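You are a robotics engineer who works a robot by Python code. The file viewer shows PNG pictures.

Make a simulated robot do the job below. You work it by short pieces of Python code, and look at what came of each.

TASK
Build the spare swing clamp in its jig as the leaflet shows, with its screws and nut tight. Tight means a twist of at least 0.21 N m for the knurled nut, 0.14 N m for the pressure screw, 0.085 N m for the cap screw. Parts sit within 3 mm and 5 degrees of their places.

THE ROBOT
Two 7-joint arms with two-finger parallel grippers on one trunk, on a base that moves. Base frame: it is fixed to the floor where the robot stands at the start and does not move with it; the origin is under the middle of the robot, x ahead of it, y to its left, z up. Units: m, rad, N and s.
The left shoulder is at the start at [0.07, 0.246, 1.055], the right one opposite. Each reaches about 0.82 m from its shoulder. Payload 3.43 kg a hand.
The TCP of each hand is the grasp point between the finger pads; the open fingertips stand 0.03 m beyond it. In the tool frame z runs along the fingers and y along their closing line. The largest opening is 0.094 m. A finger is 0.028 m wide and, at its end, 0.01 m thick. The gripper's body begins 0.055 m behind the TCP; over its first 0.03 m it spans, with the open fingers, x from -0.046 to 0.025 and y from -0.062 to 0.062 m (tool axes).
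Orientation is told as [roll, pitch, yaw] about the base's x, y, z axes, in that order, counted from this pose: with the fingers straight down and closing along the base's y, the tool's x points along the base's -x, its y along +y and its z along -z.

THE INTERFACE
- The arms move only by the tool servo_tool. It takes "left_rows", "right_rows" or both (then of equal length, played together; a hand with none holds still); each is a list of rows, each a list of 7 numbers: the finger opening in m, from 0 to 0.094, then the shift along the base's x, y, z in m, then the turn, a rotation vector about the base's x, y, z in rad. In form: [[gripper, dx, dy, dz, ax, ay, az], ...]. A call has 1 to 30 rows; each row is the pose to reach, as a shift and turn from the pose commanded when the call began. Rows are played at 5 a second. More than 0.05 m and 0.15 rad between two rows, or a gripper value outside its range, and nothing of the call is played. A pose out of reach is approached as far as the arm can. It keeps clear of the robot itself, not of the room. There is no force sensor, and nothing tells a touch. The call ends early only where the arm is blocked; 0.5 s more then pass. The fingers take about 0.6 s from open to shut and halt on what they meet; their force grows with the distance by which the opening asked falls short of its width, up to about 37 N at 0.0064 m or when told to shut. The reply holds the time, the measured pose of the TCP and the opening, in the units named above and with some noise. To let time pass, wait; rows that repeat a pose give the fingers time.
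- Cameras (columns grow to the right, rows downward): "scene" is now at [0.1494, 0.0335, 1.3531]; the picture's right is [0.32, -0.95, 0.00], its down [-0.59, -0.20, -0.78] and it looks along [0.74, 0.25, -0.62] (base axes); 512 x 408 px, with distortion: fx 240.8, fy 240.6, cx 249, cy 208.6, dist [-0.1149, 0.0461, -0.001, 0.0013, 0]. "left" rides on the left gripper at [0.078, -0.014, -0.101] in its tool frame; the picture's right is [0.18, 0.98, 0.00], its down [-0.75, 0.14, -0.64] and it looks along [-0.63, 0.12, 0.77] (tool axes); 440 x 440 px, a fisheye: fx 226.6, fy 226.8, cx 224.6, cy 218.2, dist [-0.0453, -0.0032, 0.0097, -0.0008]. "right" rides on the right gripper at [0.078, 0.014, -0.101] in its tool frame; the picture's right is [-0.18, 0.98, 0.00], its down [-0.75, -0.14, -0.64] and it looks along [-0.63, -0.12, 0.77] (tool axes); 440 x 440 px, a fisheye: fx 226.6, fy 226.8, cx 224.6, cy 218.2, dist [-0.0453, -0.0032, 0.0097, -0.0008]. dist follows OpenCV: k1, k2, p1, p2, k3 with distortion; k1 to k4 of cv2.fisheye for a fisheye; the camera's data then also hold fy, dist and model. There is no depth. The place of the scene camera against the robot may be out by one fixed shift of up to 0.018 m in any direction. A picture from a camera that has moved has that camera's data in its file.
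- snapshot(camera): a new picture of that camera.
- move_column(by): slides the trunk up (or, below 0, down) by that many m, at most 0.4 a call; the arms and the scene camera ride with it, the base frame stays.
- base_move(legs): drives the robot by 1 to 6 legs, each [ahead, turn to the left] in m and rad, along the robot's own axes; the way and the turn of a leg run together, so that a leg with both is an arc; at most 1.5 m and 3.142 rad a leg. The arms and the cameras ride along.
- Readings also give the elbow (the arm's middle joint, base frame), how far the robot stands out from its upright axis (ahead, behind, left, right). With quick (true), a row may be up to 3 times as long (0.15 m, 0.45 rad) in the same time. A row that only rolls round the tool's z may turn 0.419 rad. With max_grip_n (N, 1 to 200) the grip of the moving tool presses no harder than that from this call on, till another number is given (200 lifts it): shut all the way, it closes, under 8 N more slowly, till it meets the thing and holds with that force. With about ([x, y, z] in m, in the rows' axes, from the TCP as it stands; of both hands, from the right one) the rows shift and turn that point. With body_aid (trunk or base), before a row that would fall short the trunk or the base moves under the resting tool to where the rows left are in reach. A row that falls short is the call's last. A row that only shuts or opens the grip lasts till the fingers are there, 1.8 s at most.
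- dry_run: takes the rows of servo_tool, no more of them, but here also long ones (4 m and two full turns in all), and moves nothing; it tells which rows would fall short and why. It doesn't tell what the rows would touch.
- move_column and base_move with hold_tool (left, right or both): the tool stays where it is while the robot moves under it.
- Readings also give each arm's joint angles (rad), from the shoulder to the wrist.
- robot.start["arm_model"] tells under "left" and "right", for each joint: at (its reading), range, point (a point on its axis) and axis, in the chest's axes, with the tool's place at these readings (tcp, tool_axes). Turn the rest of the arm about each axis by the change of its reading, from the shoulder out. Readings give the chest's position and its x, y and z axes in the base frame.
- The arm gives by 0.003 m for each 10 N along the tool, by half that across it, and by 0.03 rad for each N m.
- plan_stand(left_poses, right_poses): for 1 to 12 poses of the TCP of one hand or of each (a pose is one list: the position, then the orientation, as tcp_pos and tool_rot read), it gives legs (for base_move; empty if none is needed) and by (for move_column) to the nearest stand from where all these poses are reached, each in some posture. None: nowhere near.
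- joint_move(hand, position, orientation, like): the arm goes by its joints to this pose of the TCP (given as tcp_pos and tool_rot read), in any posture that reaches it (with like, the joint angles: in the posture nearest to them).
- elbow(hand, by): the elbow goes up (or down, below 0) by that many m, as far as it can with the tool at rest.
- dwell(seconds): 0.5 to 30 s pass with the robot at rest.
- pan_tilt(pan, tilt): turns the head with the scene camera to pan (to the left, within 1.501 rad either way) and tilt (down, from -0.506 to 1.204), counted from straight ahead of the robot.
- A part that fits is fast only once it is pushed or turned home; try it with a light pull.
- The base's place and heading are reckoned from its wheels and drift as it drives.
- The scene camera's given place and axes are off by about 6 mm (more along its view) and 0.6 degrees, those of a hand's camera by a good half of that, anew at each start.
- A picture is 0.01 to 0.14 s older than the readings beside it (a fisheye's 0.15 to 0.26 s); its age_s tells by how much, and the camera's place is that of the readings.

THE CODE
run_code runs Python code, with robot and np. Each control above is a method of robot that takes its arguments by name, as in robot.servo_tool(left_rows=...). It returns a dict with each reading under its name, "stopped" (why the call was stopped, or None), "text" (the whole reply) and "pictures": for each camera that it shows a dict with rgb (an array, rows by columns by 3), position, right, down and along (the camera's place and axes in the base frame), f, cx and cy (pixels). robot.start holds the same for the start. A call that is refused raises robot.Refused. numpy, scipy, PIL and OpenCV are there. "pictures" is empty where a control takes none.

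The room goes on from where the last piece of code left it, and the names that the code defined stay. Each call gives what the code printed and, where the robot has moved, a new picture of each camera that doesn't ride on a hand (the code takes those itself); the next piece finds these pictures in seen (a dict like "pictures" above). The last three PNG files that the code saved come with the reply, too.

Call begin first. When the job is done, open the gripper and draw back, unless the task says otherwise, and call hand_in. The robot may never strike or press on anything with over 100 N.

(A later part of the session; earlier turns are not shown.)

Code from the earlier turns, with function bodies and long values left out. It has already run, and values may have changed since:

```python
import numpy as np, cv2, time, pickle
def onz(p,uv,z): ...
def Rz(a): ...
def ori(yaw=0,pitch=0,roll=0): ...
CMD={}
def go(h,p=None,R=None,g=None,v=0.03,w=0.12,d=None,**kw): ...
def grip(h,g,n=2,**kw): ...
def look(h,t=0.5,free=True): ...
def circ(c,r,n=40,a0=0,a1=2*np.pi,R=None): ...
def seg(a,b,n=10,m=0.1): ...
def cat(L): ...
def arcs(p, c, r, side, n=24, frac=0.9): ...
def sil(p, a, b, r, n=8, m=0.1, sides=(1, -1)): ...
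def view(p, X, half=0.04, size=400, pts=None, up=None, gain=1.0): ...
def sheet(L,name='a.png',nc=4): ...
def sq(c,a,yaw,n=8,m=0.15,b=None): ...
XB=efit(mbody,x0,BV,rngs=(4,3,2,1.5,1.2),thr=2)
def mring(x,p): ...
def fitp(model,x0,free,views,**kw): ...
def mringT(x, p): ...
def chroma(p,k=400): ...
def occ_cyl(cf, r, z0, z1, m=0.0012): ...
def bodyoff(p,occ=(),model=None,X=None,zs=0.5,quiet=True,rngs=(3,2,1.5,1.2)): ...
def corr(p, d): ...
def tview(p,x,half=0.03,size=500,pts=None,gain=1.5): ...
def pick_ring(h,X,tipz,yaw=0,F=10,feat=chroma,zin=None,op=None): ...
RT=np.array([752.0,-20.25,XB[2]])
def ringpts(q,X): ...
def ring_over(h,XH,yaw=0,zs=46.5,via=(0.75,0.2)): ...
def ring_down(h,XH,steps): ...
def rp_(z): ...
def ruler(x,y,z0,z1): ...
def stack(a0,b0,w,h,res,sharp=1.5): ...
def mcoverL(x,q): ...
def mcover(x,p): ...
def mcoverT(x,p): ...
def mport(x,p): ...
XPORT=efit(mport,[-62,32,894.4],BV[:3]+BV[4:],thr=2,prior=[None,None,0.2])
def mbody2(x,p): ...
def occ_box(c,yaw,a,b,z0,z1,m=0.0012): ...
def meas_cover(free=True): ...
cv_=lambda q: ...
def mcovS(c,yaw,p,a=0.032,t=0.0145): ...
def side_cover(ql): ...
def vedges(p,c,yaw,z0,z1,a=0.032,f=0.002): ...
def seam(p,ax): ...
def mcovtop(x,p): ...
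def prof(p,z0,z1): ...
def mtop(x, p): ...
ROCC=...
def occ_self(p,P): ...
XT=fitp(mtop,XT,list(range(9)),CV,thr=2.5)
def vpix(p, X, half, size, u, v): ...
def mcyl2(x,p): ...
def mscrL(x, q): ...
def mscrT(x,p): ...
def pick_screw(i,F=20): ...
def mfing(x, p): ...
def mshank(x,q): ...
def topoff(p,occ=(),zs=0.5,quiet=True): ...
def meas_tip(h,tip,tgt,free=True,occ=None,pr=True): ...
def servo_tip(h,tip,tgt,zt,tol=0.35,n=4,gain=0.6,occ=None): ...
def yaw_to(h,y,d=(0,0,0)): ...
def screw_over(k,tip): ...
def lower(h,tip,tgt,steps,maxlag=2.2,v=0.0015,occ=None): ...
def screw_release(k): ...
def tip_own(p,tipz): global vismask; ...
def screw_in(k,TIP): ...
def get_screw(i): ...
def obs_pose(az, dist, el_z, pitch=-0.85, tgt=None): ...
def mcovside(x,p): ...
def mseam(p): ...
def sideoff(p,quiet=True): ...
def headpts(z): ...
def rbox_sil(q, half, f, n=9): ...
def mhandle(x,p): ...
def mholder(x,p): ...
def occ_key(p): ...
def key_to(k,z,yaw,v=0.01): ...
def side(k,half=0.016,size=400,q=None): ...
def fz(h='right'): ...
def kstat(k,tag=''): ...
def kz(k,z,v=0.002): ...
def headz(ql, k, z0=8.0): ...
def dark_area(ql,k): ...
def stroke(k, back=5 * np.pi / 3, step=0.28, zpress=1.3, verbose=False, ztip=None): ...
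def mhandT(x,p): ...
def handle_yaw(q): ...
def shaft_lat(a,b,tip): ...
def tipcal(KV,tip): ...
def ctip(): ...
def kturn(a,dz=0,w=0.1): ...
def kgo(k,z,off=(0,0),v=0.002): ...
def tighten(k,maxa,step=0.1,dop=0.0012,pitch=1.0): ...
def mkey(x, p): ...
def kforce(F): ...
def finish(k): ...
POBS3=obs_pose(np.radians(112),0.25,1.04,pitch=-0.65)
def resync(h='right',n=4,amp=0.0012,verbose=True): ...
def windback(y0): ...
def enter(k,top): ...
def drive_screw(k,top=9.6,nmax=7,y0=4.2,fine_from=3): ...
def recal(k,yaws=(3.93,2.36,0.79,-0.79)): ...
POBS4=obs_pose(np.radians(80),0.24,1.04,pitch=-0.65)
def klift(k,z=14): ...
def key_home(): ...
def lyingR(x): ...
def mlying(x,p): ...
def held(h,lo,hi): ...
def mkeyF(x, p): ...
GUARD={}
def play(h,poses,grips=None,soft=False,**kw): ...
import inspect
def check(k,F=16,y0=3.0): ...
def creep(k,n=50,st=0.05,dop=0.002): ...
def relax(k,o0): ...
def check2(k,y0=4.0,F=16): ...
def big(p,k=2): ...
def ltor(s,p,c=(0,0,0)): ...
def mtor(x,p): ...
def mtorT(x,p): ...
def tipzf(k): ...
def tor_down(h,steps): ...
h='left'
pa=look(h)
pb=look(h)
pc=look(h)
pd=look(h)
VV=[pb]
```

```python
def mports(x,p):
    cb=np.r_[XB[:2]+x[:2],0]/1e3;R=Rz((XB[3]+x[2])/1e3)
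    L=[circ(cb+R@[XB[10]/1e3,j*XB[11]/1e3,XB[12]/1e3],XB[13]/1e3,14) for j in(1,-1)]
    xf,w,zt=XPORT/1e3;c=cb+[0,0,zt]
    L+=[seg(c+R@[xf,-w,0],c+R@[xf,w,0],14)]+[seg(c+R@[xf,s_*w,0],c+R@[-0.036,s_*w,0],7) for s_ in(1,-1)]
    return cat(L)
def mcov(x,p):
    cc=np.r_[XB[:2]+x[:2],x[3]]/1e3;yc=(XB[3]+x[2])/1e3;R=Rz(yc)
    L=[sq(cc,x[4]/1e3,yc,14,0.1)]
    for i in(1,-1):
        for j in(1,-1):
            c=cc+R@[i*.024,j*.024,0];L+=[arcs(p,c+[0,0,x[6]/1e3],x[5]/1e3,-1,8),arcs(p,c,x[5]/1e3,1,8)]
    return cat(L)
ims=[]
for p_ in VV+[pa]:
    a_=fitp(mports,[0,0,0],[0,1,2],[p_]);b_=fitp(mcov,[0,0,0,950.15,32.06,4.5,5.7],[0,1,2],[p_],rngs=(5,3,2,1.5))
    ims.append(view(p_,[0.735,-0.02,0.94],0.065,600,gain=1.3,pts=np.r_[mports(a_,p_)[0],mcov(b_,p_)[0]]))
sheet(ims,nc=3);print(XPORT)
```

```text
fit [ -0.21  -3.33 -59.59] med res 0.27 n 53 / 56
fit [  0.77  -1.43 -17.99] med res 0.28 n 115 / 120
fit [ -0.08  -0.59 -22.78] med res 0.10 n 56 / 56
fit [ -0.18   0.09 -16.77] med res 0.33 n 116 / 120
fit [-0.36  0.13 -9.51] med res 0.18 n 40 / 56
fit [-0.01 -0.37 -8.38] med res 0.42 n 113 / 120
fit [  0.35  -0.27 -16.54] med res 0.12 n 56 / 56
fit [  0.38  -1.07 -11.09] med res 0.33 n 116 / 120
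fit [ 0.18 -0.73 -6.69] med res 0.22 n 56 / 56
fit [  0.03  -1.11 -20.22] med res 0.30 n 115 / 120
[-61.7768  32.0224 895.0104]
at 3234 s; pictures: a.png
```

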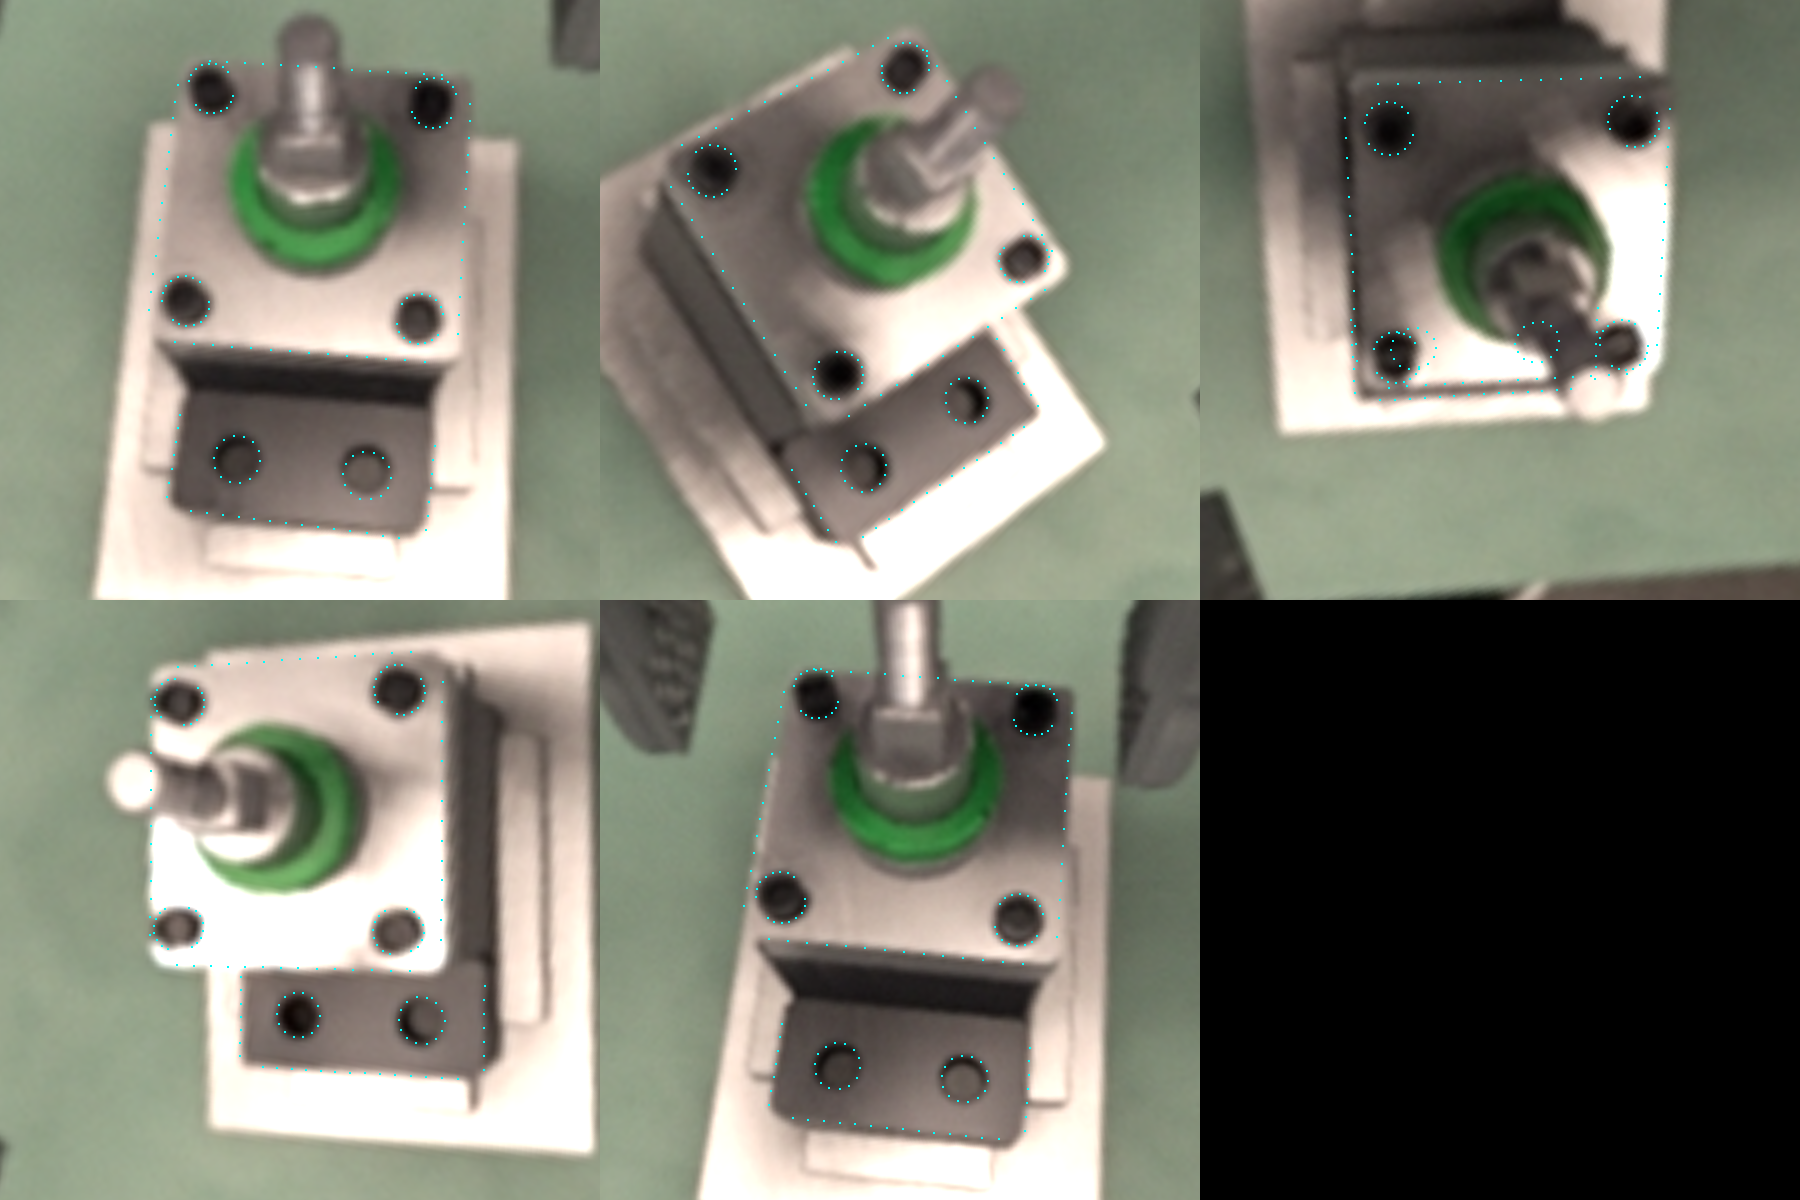

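```python
XB[0]+=0.15;XB[1]+=-0.65;XB[3]+=-16;RT=np.array(RT,float)+np.array([0.15,-0.65,0])[:len(RT)];print(RT,XB)
XCV=[0,0,0,950.15,32.06,4.5,5.7]
def mnew(x,p): return cat([mports([0,0,0],p),mcov(XCV,p)])
BM=mnew;BXX=XT
AX=np.array([XB[0],XB[1],0])/1e3
ROCC=ROCC+[occ_cyl(AX+[0,0,0.950],0.0175,0,0.017)]
def topoff(p,occ=(),zs=0.5,quiet=True): return bodyoff(p,ROCC+list(occ),mnew,XT,zs=zs,quiet=quiet)
for p_ in [VV[0],VV[1],VV[3],pa]: print(topoff(p_))
go(h,[0.758,0.178,1.0],ori(0),g=0.065);go(h,[0.758,0.178,0.945]);pA=look(h)
go(h,[0.758,0.178,0.935],ori(-1.3));pB=look(h)
x=fitp(mring,[757.75,177.9,867.5,861,21,11.5],[0,1,2,4,5],[chroma(pA),chroma(pB)]);XBR=x
sheet([view(q,[0.758,0.178,0.865],0.03,500,pts=mring(x,q)[0]) for q in(pA,pB)]+[view(pB,[0.758,0.178,0.865],0.03,500)])
```

```text
[752.15   -20.9    935.8074] [752.5604 -21.0173 935.8074  -9.1351  31.9182  20.4087  23.9926   3.2886 921.7705   5.8123 -47.8193  16.2594 894.3816   5.8497]
[ 1.1925 -0.4725 -1.94   -0.6394]
[-0.2191 -0.0402 -1.7227  0.5607]
[ 0.289  -0.0247 -0.1077 -2.4477]
[ 0.3437 -0.3246 -1.1137 -0.7814]
fit [758.39 177.01 867.94  20.39  11.83] med res 0.26 n 141 / 152
at 3240 s; pictures: scene, a.png
```

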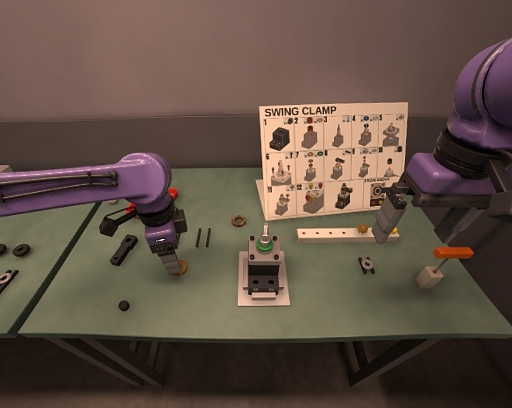

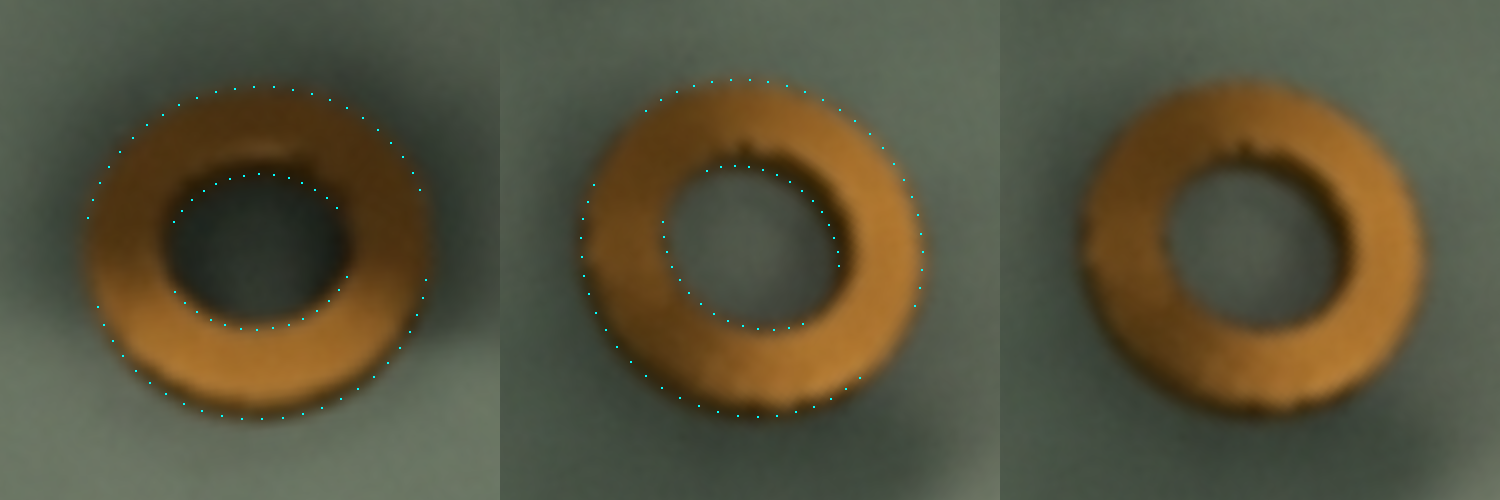

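```python
xa,xb=pick_ring('left',XBR,0.862,0,F=10);print(xa,xb)
```

```text
fit [758.7  176.87] med res 0.37 n 72 / 76
corr [ 0.4952 -0.0548 -3.3209]
closed 0.0417 [758.6364 177.0385 892.0598]
fit [ 0.04 -0.32] med res 0.34 n 63 / 76
fit [ 0.17 -0.13] med res 0.31 n 59 / 76
open 0.0417
[ 0.0365 -0.32   31.0598  0.      0.     20.3907 11.8344  6.9378] [ 0.1727 -0.1325 31.0598  0.      0.     20.3907 11.8344  6.9378]
at 3251 s; pictures: scene, a.png
```

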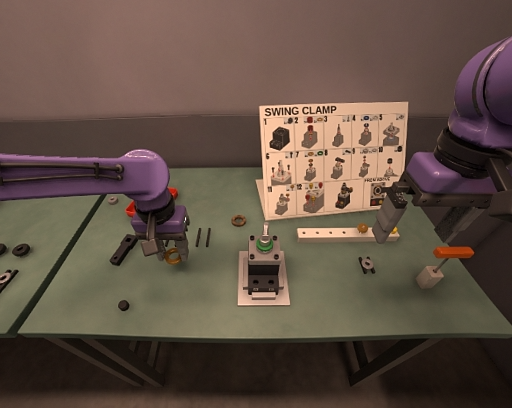

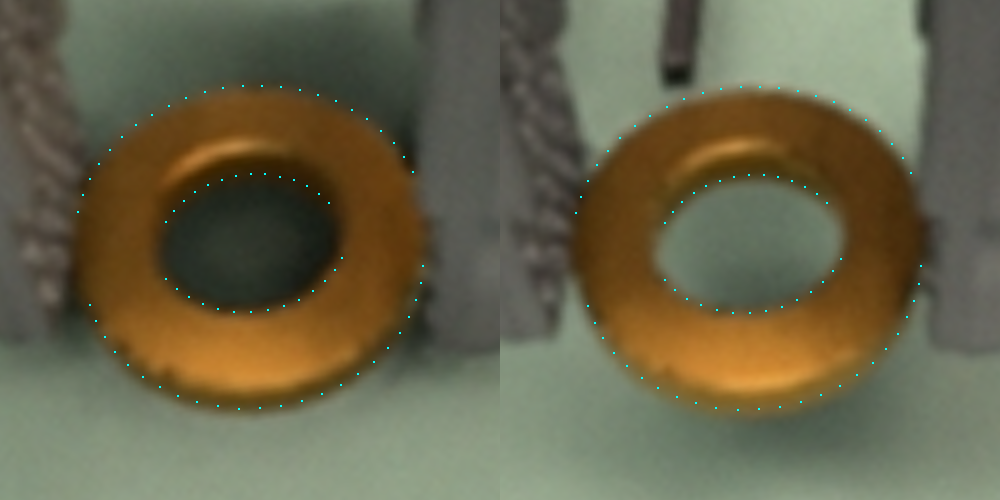

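```python
XH=xb.copy();XH[:2]=[0.12,-0.15];GUARD['left']=(0.040,0.0435)
q,x,e=ring_over('left',XH,via=(0.755,0.15))
sheet([tview(q,[0,0,30],0.03,500,pts=mringT(XH,q)[0]),view(q,[0.735,-0.02,0.94],0.065,500,gain=1.3,pts=mnew(0,q)[0])])
```

```text
inhand [ 0.12 -0.15 31.06] d [ 0.95  0.09 -2.96 -5.07] err [-0.97 -0.11 96.12] rpy [-0.2  1.3  2.7] cmd [ 752.15  -20.9  1060.  ]
inhand [ 0.12 -0.15 31.06] d [ 0.08 -0.04 -1.65  0.37] err [ 0.33 -0.66 46.19] rpy [-1.9  1.6 -1.8] cmd [ 753.12  -20.79 1011.38]
inhand [ 0.12 -0.15 31.06] d [ 0.    0.09 -1.54  0.36] err [ 0.37 -0.62 46.16] rpy [-1.9  1.6 -1.7] cmd [ 752.92  -20.39 1011.56]
inhand [ 0.12 -0.15 31.06] d [ 0.07  0.35 -1.51  1.17] err [ 0.   -0.54 46.32] rpy [-2.7  0.7 -2.6] cmd [ 752.7   -20.02 1011.77]
at 3261 s; pictures: scene, a.png
```

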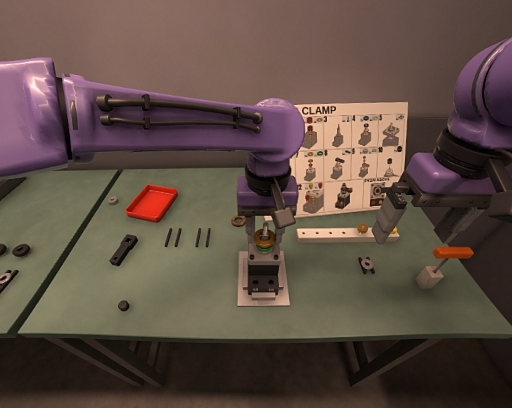

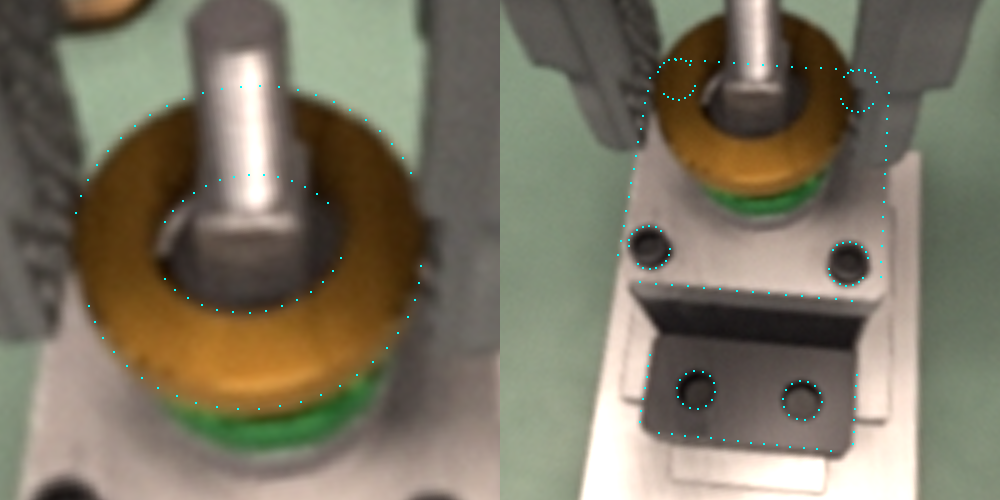

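```python
q,e=ring_down('left',XH,[-2,-2,-2,-3,-3,-1.5,-1,-1]);print(fz('left')[2]*1e3-XH[2])
```

```text
inhand [ 0.12 -0.15 31.06] d [ 0.29 -0.41 -1.19 -0.52] err [-0.12 -0.5  45.35] rpy [-4.1  1.2 -2.3] cmd [ 752.7   -20.02 1009.77]
[0.3605 0.0022] lag 1.1
inhand [ 0.12 -0.15 31.06] d [-0.21  0.54 -1.19 -0.82] err [-0.18 -0.76 41.57] rpy [-2.8  2.  -1.4] cmd [ 752.7   -20.02 1007.77]
[-1.5856  0.4509] lag -0.3
976.8521954074513
at 3263 s; pictures: scene, a.png
```

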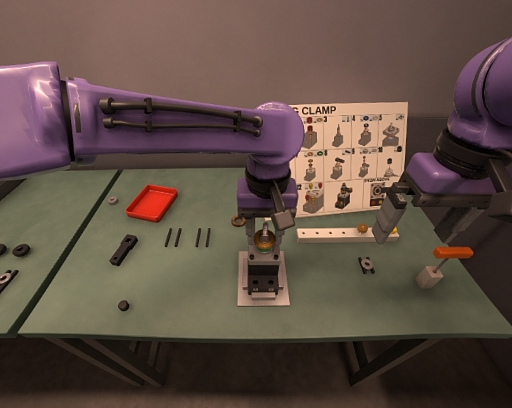

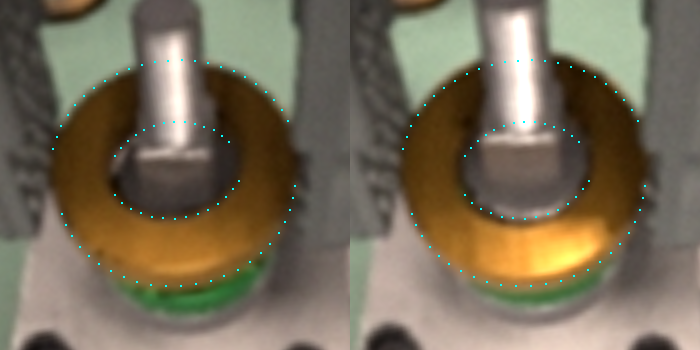

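```python
p=look('left',free=False);xx=fitp(mringT,XH,[0,1,2,4],[chroma(p)]);im0=tview(p,[0,0,30],0.03,450,pts=mringT(xx,p)[0])
go('left',d=[0.0008,0.0004,0],v=0.002);ims=[im0]
for dz in(-2,-2):
    go('left',d=[0,0,dz/1e3],v=0.002);p=look('left',free=False);xx=fitp(mringT,XH,[0,1,2,4],[chroma(p)]);ims.append(tview(p,[0,0,30],0.03,450,pts=mringT(XH,p)[0]));print((fz('left')-CMD['left'][0])*1e3)
sheet(ims)
```

```text
fit [ -2.04   0.29  33.72 -90.75] med res 0.23 n 53 / 76
fit [ -2.74   0.39  34.73 -87.86] med res 0.26 n 54 / 76
[-0.3991 -1.6168  0.7044]
fit [ -1.96   0.29  33.81 -17.18] med res 0.22 n 55 / 76
[-1.2899 -1.3342  0.7926]
at 3266 s; pictures: scene, a.png
```

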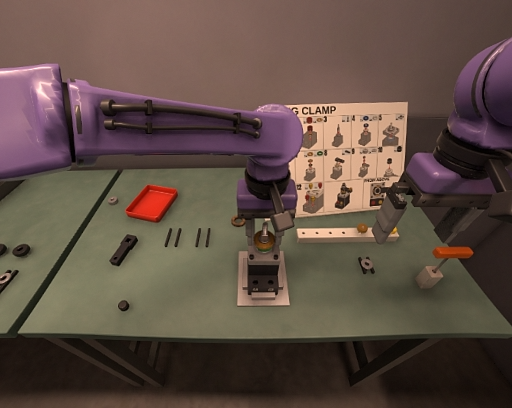

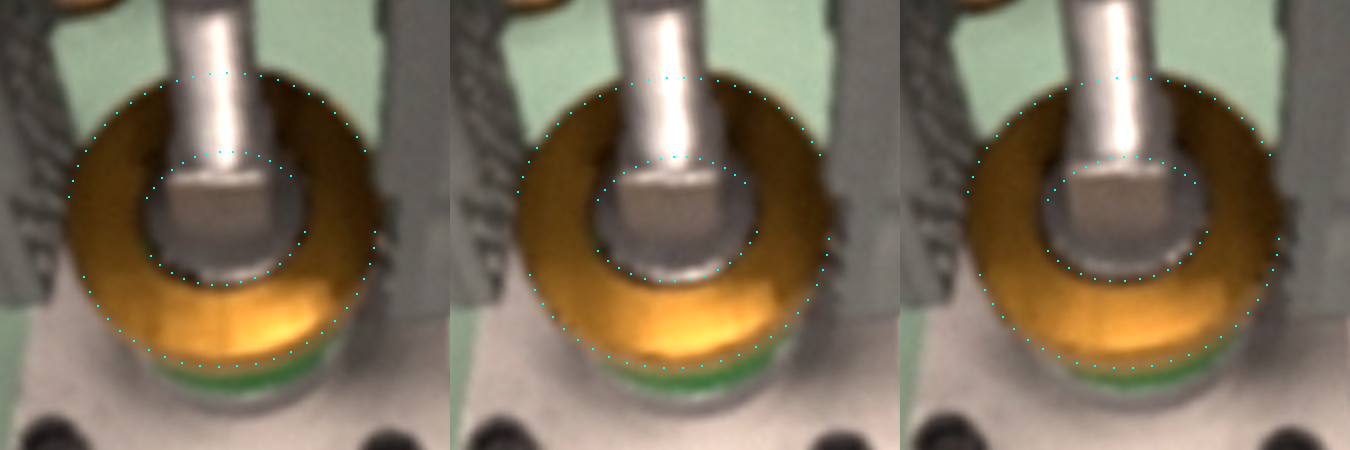

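```python
ims=[]
for dz in(-2,-2,-1.5,-1,-1,-1):
    go('left',d=[0,0,dz/1e3],v=0.002);p=look('left',free=False);ims.append(tview(p,[0,0,30],0.03,300,pts=mringT(XH,p)[0]));lag=(fz('left')-CMD['left'][0])*1e3;print(lag,fz('left')[2]*1e3-XH[2])
    if lag[2]>2: break
sheet(ims,nc=6)
```

```text
[-0.1655 -1.3313  0.4704] 971.1787754046612
[-0.4793 -1.4056  0.1475] 968.8559046988235
[-0.2892 -1.5683  1.7728] 968.9811726261503
[-0.6442 -1.1672  0.6991] 966.9074653996856
[-0.791  -1.157   1.8985] 967.1068791602695
[-0.7137 -1.0638  2.8568] 967.0651767256733
at 3272 s; pictures: scene, a.png
```

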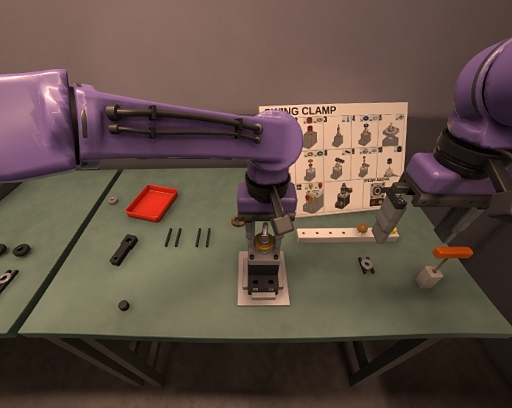

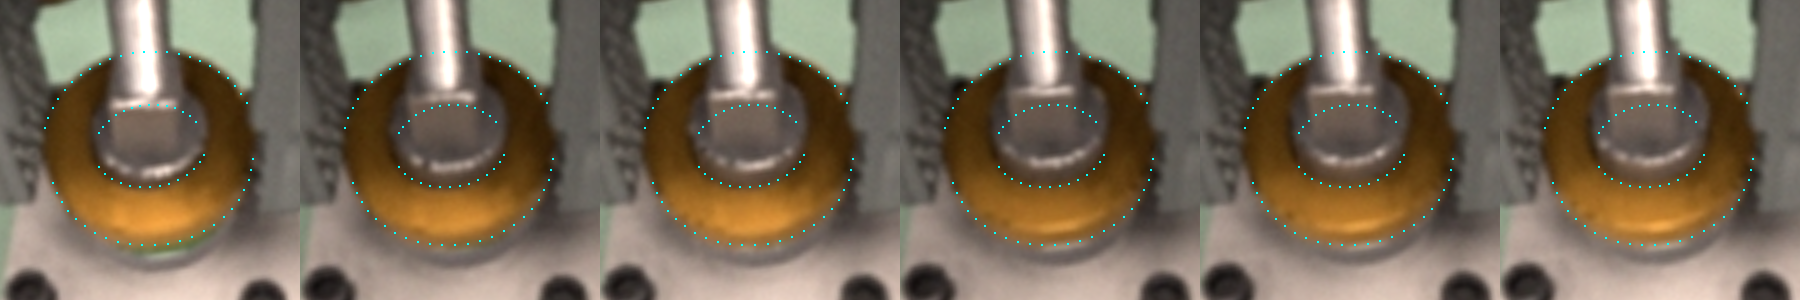

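```python
GUARD.clear();h='left'
go(h,d=[0,0,0.002],v=0.002);grip(h,0.06,n=3);go(h,d=[0,0,0.03],v=0.01,g=0.08);pa=look(h)
go(h,[0.752,-0.02,1.075]);go(h,[0.735,0.10,1.075],g=0.094);go(h,*POBS3);pc=look(h);go(h,*POBS4);pd=look(h);SIDE7=[pc,pd]
go(h,[0.78,0.2,1.06],ori(0));AV=[]
for P,yw in(([0.80,0.32,0.97],0),([0.82,0.315,0.95],-1.6),([0.80,0.32,0.96],1.2)):
    if yw==1.2: go(h,P,ori(-0.3))
    go(h,P,ori(yw),w=0.14);AV.append(look(h))
sheet([view(p_,[0.75,-0.02,0.975],0.05,600,gain=1.3) for p_ in(pa,pc,pd)]+[view(p_,[0.80,0.32,0.87],0.06,600,gain=2) for p_ in AV],nc=3)
```

```text
at 3299 s; pictures: scene, a.png
```

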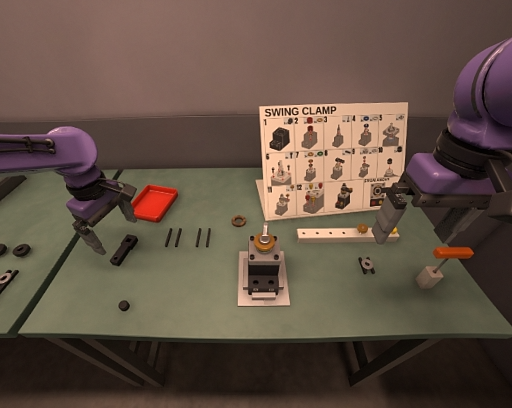

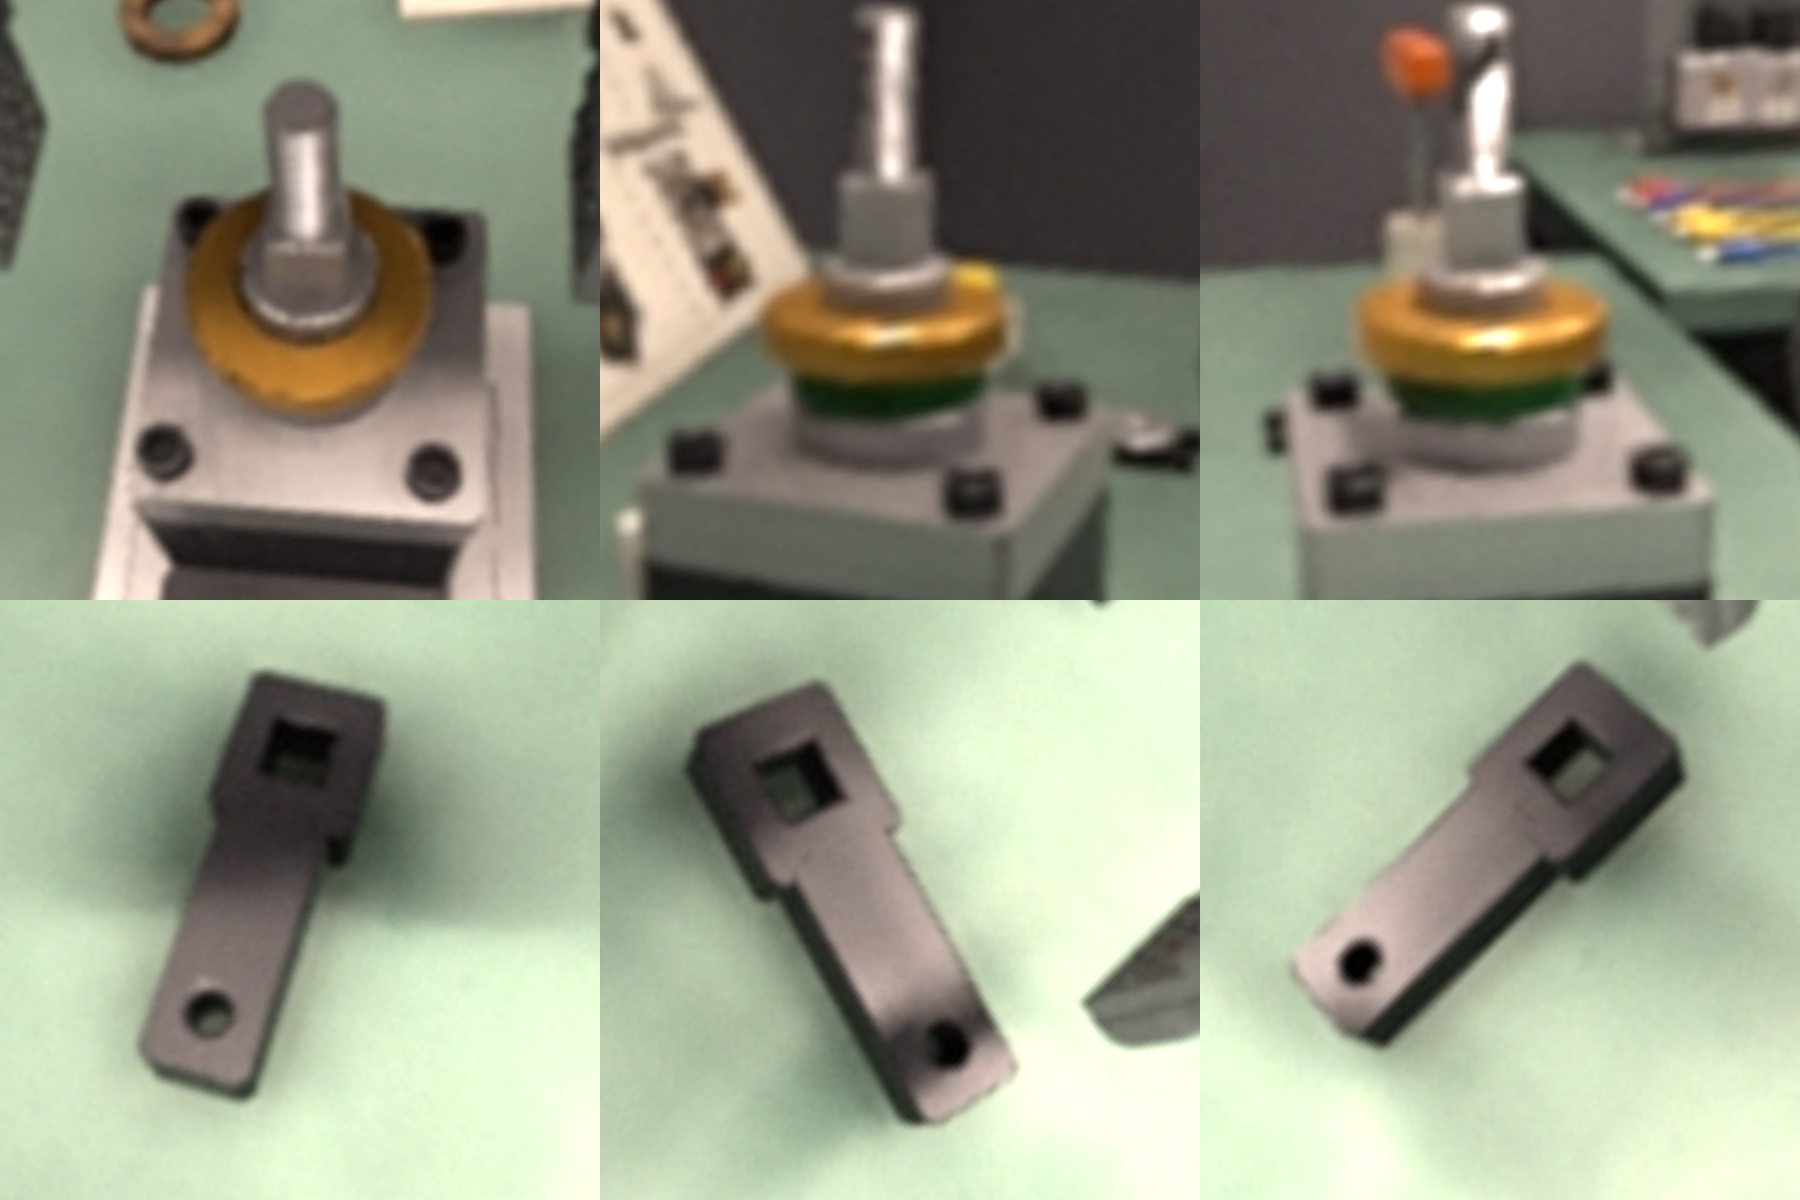

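```python
def larm(s,p):
    # local: origin at bottom centre of square hole, +x toward the round hole; s: thick,a(half head),hs(half hole),w(half shank),L,end,r,ax
    t,a,hs,w,L,E,r,ax=np.array(s)/1e3;C=np.array(p['position']);out=[]
    poly=[(-ax,-a),(ax,-a),None,(ax,-w),(E,-w),(E,w),(ax,w),None,(ax,a),(-ax,a),(-ax,-a)]
    for A,B in zip(poly,poly[1:]):
        if A is None or B is None: continue
        A=np.array(A);B=np.array(B);dv=B-A;n=np.array([dv[1],-dv[0]]);facing=n@(C[:2]-(A+B)/2)>0
        z=0 if facing else t;out.append(seg(np.r_[A,z],np.r_[B,z],max(6,int(np.linalg.norm(dv)/0.003)),0.14))
    out.append(sq(np.array([0,0,t]),hs,0,6,0.2));out.append(circ(np.array([L,0,t]),r,16))
    return cat(out)
def marm(x,p):
    c=np.array(x[:3])/1e3;R=Rz(x[3]/1e3);P,T=larm(x[4:],{'position':(np.array(p['position'])-c)@R});return P@R.T+c,T@R.T
x0=[826,317,861,(np.pi-0.29)*1e3,14,14,6.5,11,60,72,4.5,14]
for q_ in AV[:1]:
    print([onz(q_,uv,0.875) for uv in []])
sheet([view(p_,[0.80,0.32,0.87],0.06,600,gain=2,pts=marm(x0,p_)[0]) for p_ in AV],nc=3)
```

```text
[]
at 3299 s; pictures: a.png
```

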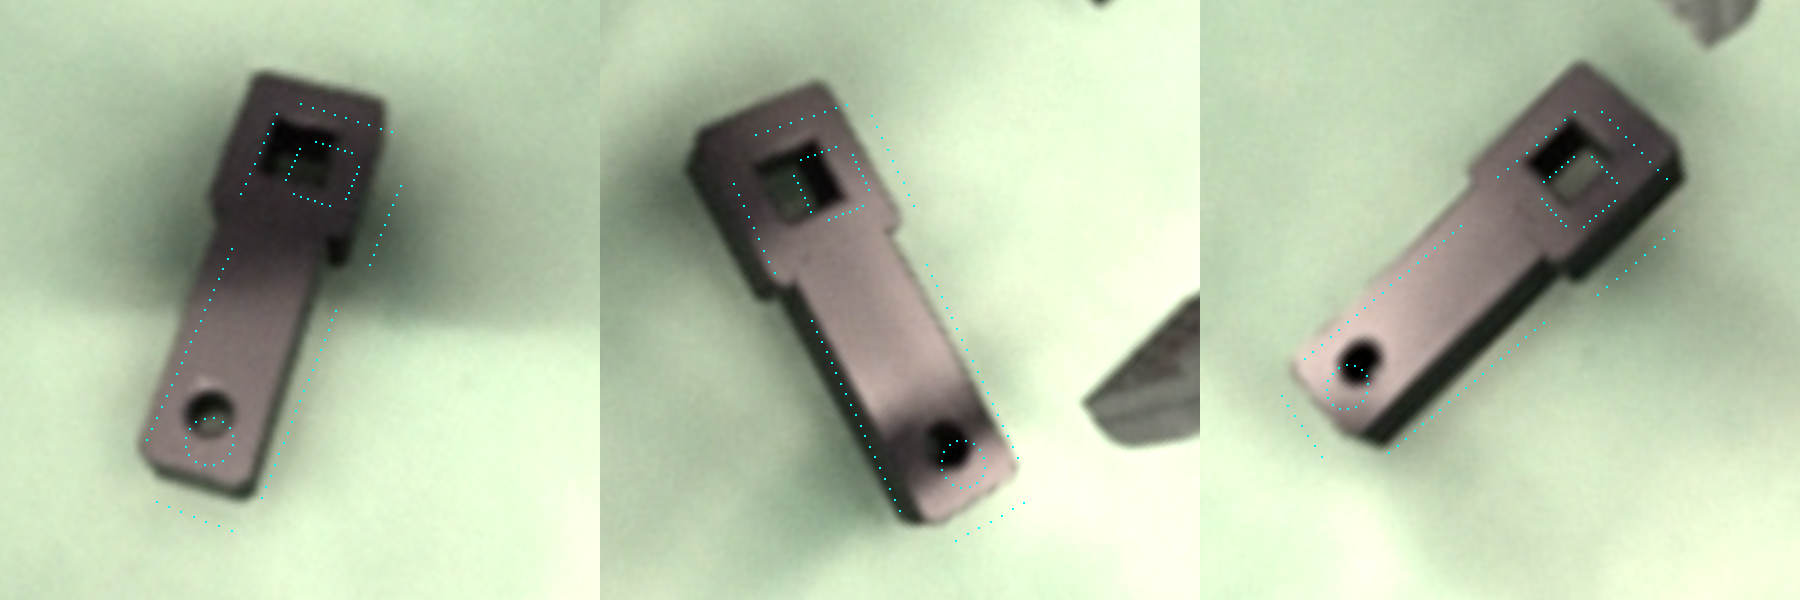

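```python
x0=[832,321.5,861,(np.pi-0.215)*1e3,15,15,7,11,60,70,4.5,15]
x=fitp(marm,x0,[0,1,3],AV,rngs=(6,4,3,2))
x=fitp(marm,x,[0,1,3,4,5,6,7,8,9,10,11],AV);XA=x
for p_ in AV: fitp(marm,XA,[0,1,3],[p_])
sheet([view(p_,[0.80,0.32,0.87],0.06,600,gain=2,pts=marm(x,p_)[0]) for p_ in AV],nc=3)
```

```text
fit [ 832.14  321.91 2925.29] med res 0.28 n 331 / 339
Traceback (most recent call last):
  File "code183", line 3, in <module>
    x=fitp(marm,x,[0,1,3,4,5,6,7,8,9,10,11],AV);XA=x
ValueError: operands could not be broadcast together with shapes (136,2) (113,2)
at 3299 s; pictures: none, as the robot has not moved
```

```python
def larm(s,p):
    t,a,hs,w,L,E,r,ax=np.array(s)/1e3;C=np.array(p['position']);out=[]
    for A,B,n_ in [((-ax,-a),(ax,-a),9),((ax,-w),(E,-w),16),((E,-w),(E,w),6),((E,w),(ax,w),16),((ax,a),(-ax,a),9),((-ax,a),(-ax,-a),9)]:
        A=np.array(A);B=np.array(B);dv=B-A;n=np.array([dv[1],-dv[0]]);facing=n@(C[:2]-(A+B)/2)>0
        z=0 if facing else t;out.append(seg(np.r_[A,z],np.r_[B,z],n_,0.16))
    out.append(sq(np.array([0,0,t]),hs,0,6,0.2));out.append(circ(np.array([L,0,t]),r,16))
    return cat(out)
x=fitp(marm,x,[0,1,3,4,5,6,7,8,9,10,11],AV);XA=x
for p_ in AV: fitp(marm,XA,[0,1,3],[p_])
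sheet([view(p_,[0.80,0.32,0.87],0.06,600,gain=2,pts=marm(x,p_)[0]) for p_ in AV],nc=3)
```

```text
fit [ 829.74  322.45 2925.98   15.67   14.73    6.72   10.85   57.44   69.45    4.42   17.34] med res 0.19 n 314 / 315
fit [ 829.6   322.52 2924.38] med res 0.17 n 105 / 105
fit [ 829.66  322.39 2928.5 ] med res 0.12 n 104 / 105
fit [ 829.99  322.35 2925.28] med res 0.19 n 104 / 105
at 3299 s; pictures: a.png
```

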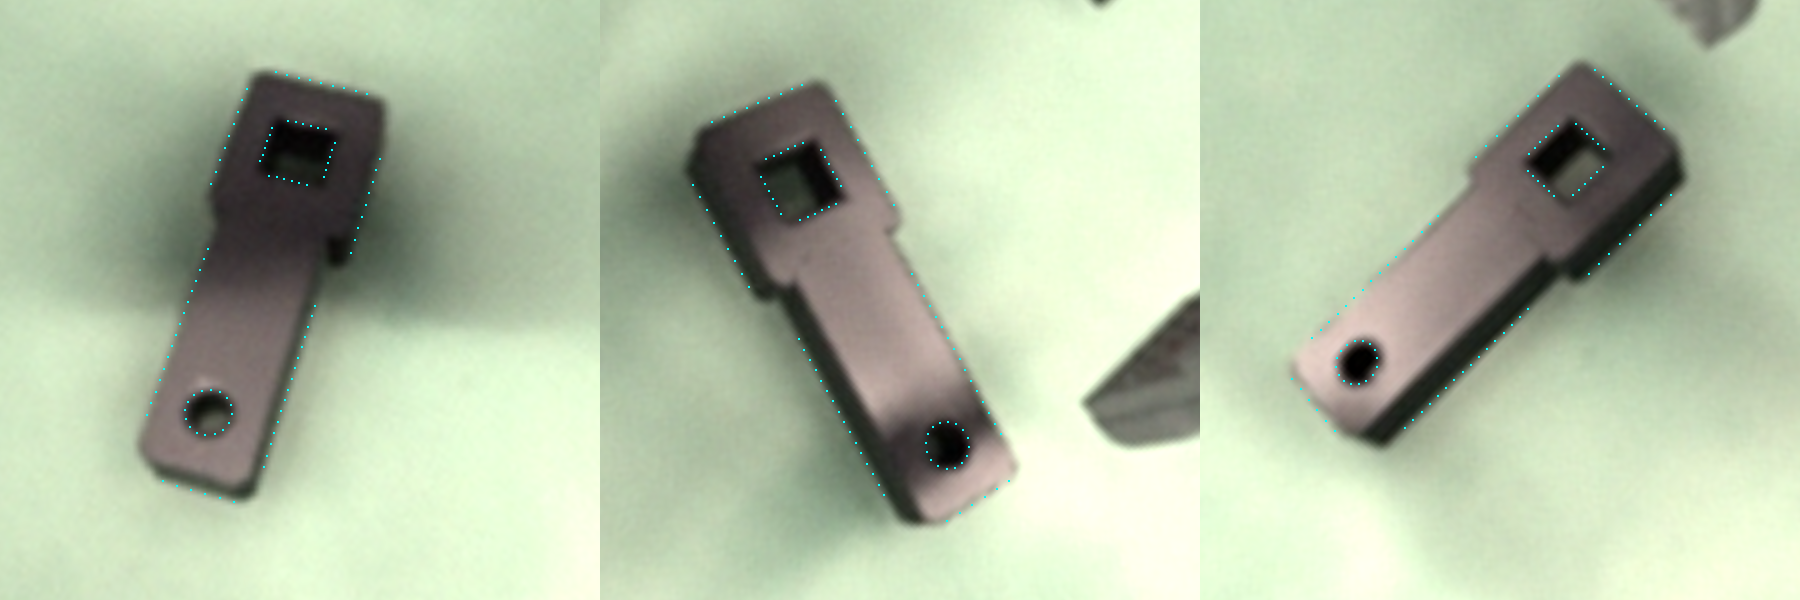

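```python
def msq(x,p):
    # cx,cy,yaw(mrad),half,zb,zt, thread r, thread top
    c=np.array([x[0],x[1],0])/1e3;R=Rz(x[2]/1e3);a=x[3]/1e3;zb,zt=x[4]/1e3,x[5]/1e3;C=(np.array(p['position'])-c)@R
    K=[np.array([a*i,a*j,0]) for i,j in((1,-1),(1,1),(-1,1),(-1,-1))];L=[]
    fc=[]
    for i in range(4):
        A,B=K[i],K[(i+1)%4];n=(A+B)/2;fc.append((C[:2]-n[:2])@n[:2]>0)
    key=id(p)
    fc=FCM.setdefault(key,fc)
    for i in range(4):
        A,B=K[i],K[(i+1)%4]
        if fc[i]: L.append(seg(c+R@A+[0,0,zt],c+R@B+[0,0,zt],8,0.12));L.append(seg(c+R@A+[0,0,zb],c+R@B+[0,0,zb],8,0.12))
        if fc[i] or fc[i-1]: L.append(seg(c+R@A+[0,0,zb],c+R@A+[0,0,zt],8,0.12))
    L.append(sil(p,c+[0,0,zt+0.006],c+[0,0,x[7]/1e3],x[6]/1e3,8))
    return cat(L)
FCM={}
VS=[corr(p_,topoff(p_)) for p_ in [pa,VV[0],VV[1],VV[3]]]+[VV[2]]+[sideoff(p_) for p_ in SIDE7]
x0=[752.3,-20.9,40,6.2,978.5,993,5,1022.5]
sheet([view(p_,[0.7523,-0.021,0.99],0.025,450,gain=1.2,pts=msq(x0,p_)[0]) for p_ in VS],nc=4)
```

```text
at 3299 s; pictures: a.png
```

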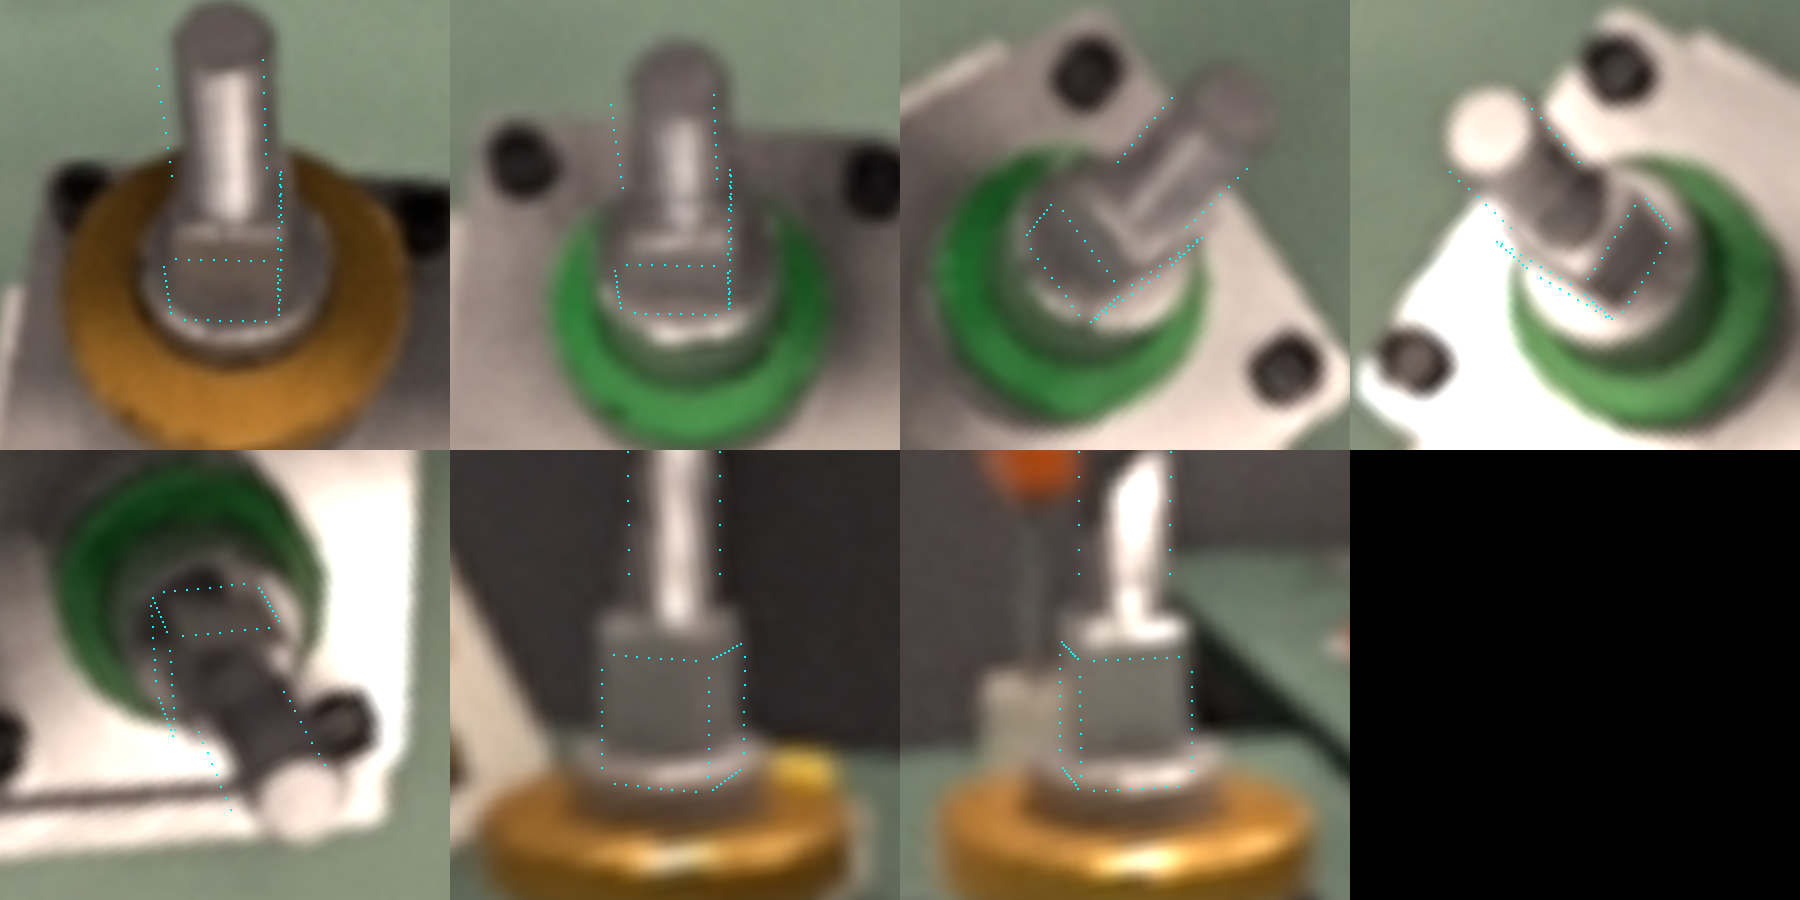

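```python
x0=[752.3,-21.5,40,6.0,981.5,996,4.8,1024]
R_=[]
for i,p_ in enumerate(VS):
    xi=list(x0)
    if i<2: xi[1]-=0.7
    if i==4: xi[1]+=2
    fr=[0,1,2] if i<5 else [0,2,3,4,5,6]
    R_.append(fitp(msq,xi,fr,[p_],rngs=(2.5,2,1.5,1.2)))
sheet([view(p_,[0.7523,-0.021,0.99],0.025,450,gain=1.2,pts=msq(x_,p_)[0]) for p_,x_ in zip(VS,R_)],nc=4)
```

```text
fit [752.85 -22.13 -30.32] med res 0.20 n 64 / 72
fit [752.62 -21.99  21.25] med res 0.24 n 62 / 72
fit [752.95 -22.23  99.05] med res 0.21 n 64 / 72
fit [752.45 -21.99 -11.78] med res 0.22 n 70 / 72
fit [751.93 -19.73 115.91] med res 0.19 n 42 / 72
fit [753.2  -82.24   5.83 981.31 994.79   3.99] med res 0.15 n 60 / 72
fit [ 752.31 -116.04    6.62  981.54  994.74    4.48] med res 0.17 n 65 / 72
at 3299 s; pictures: a.png
```

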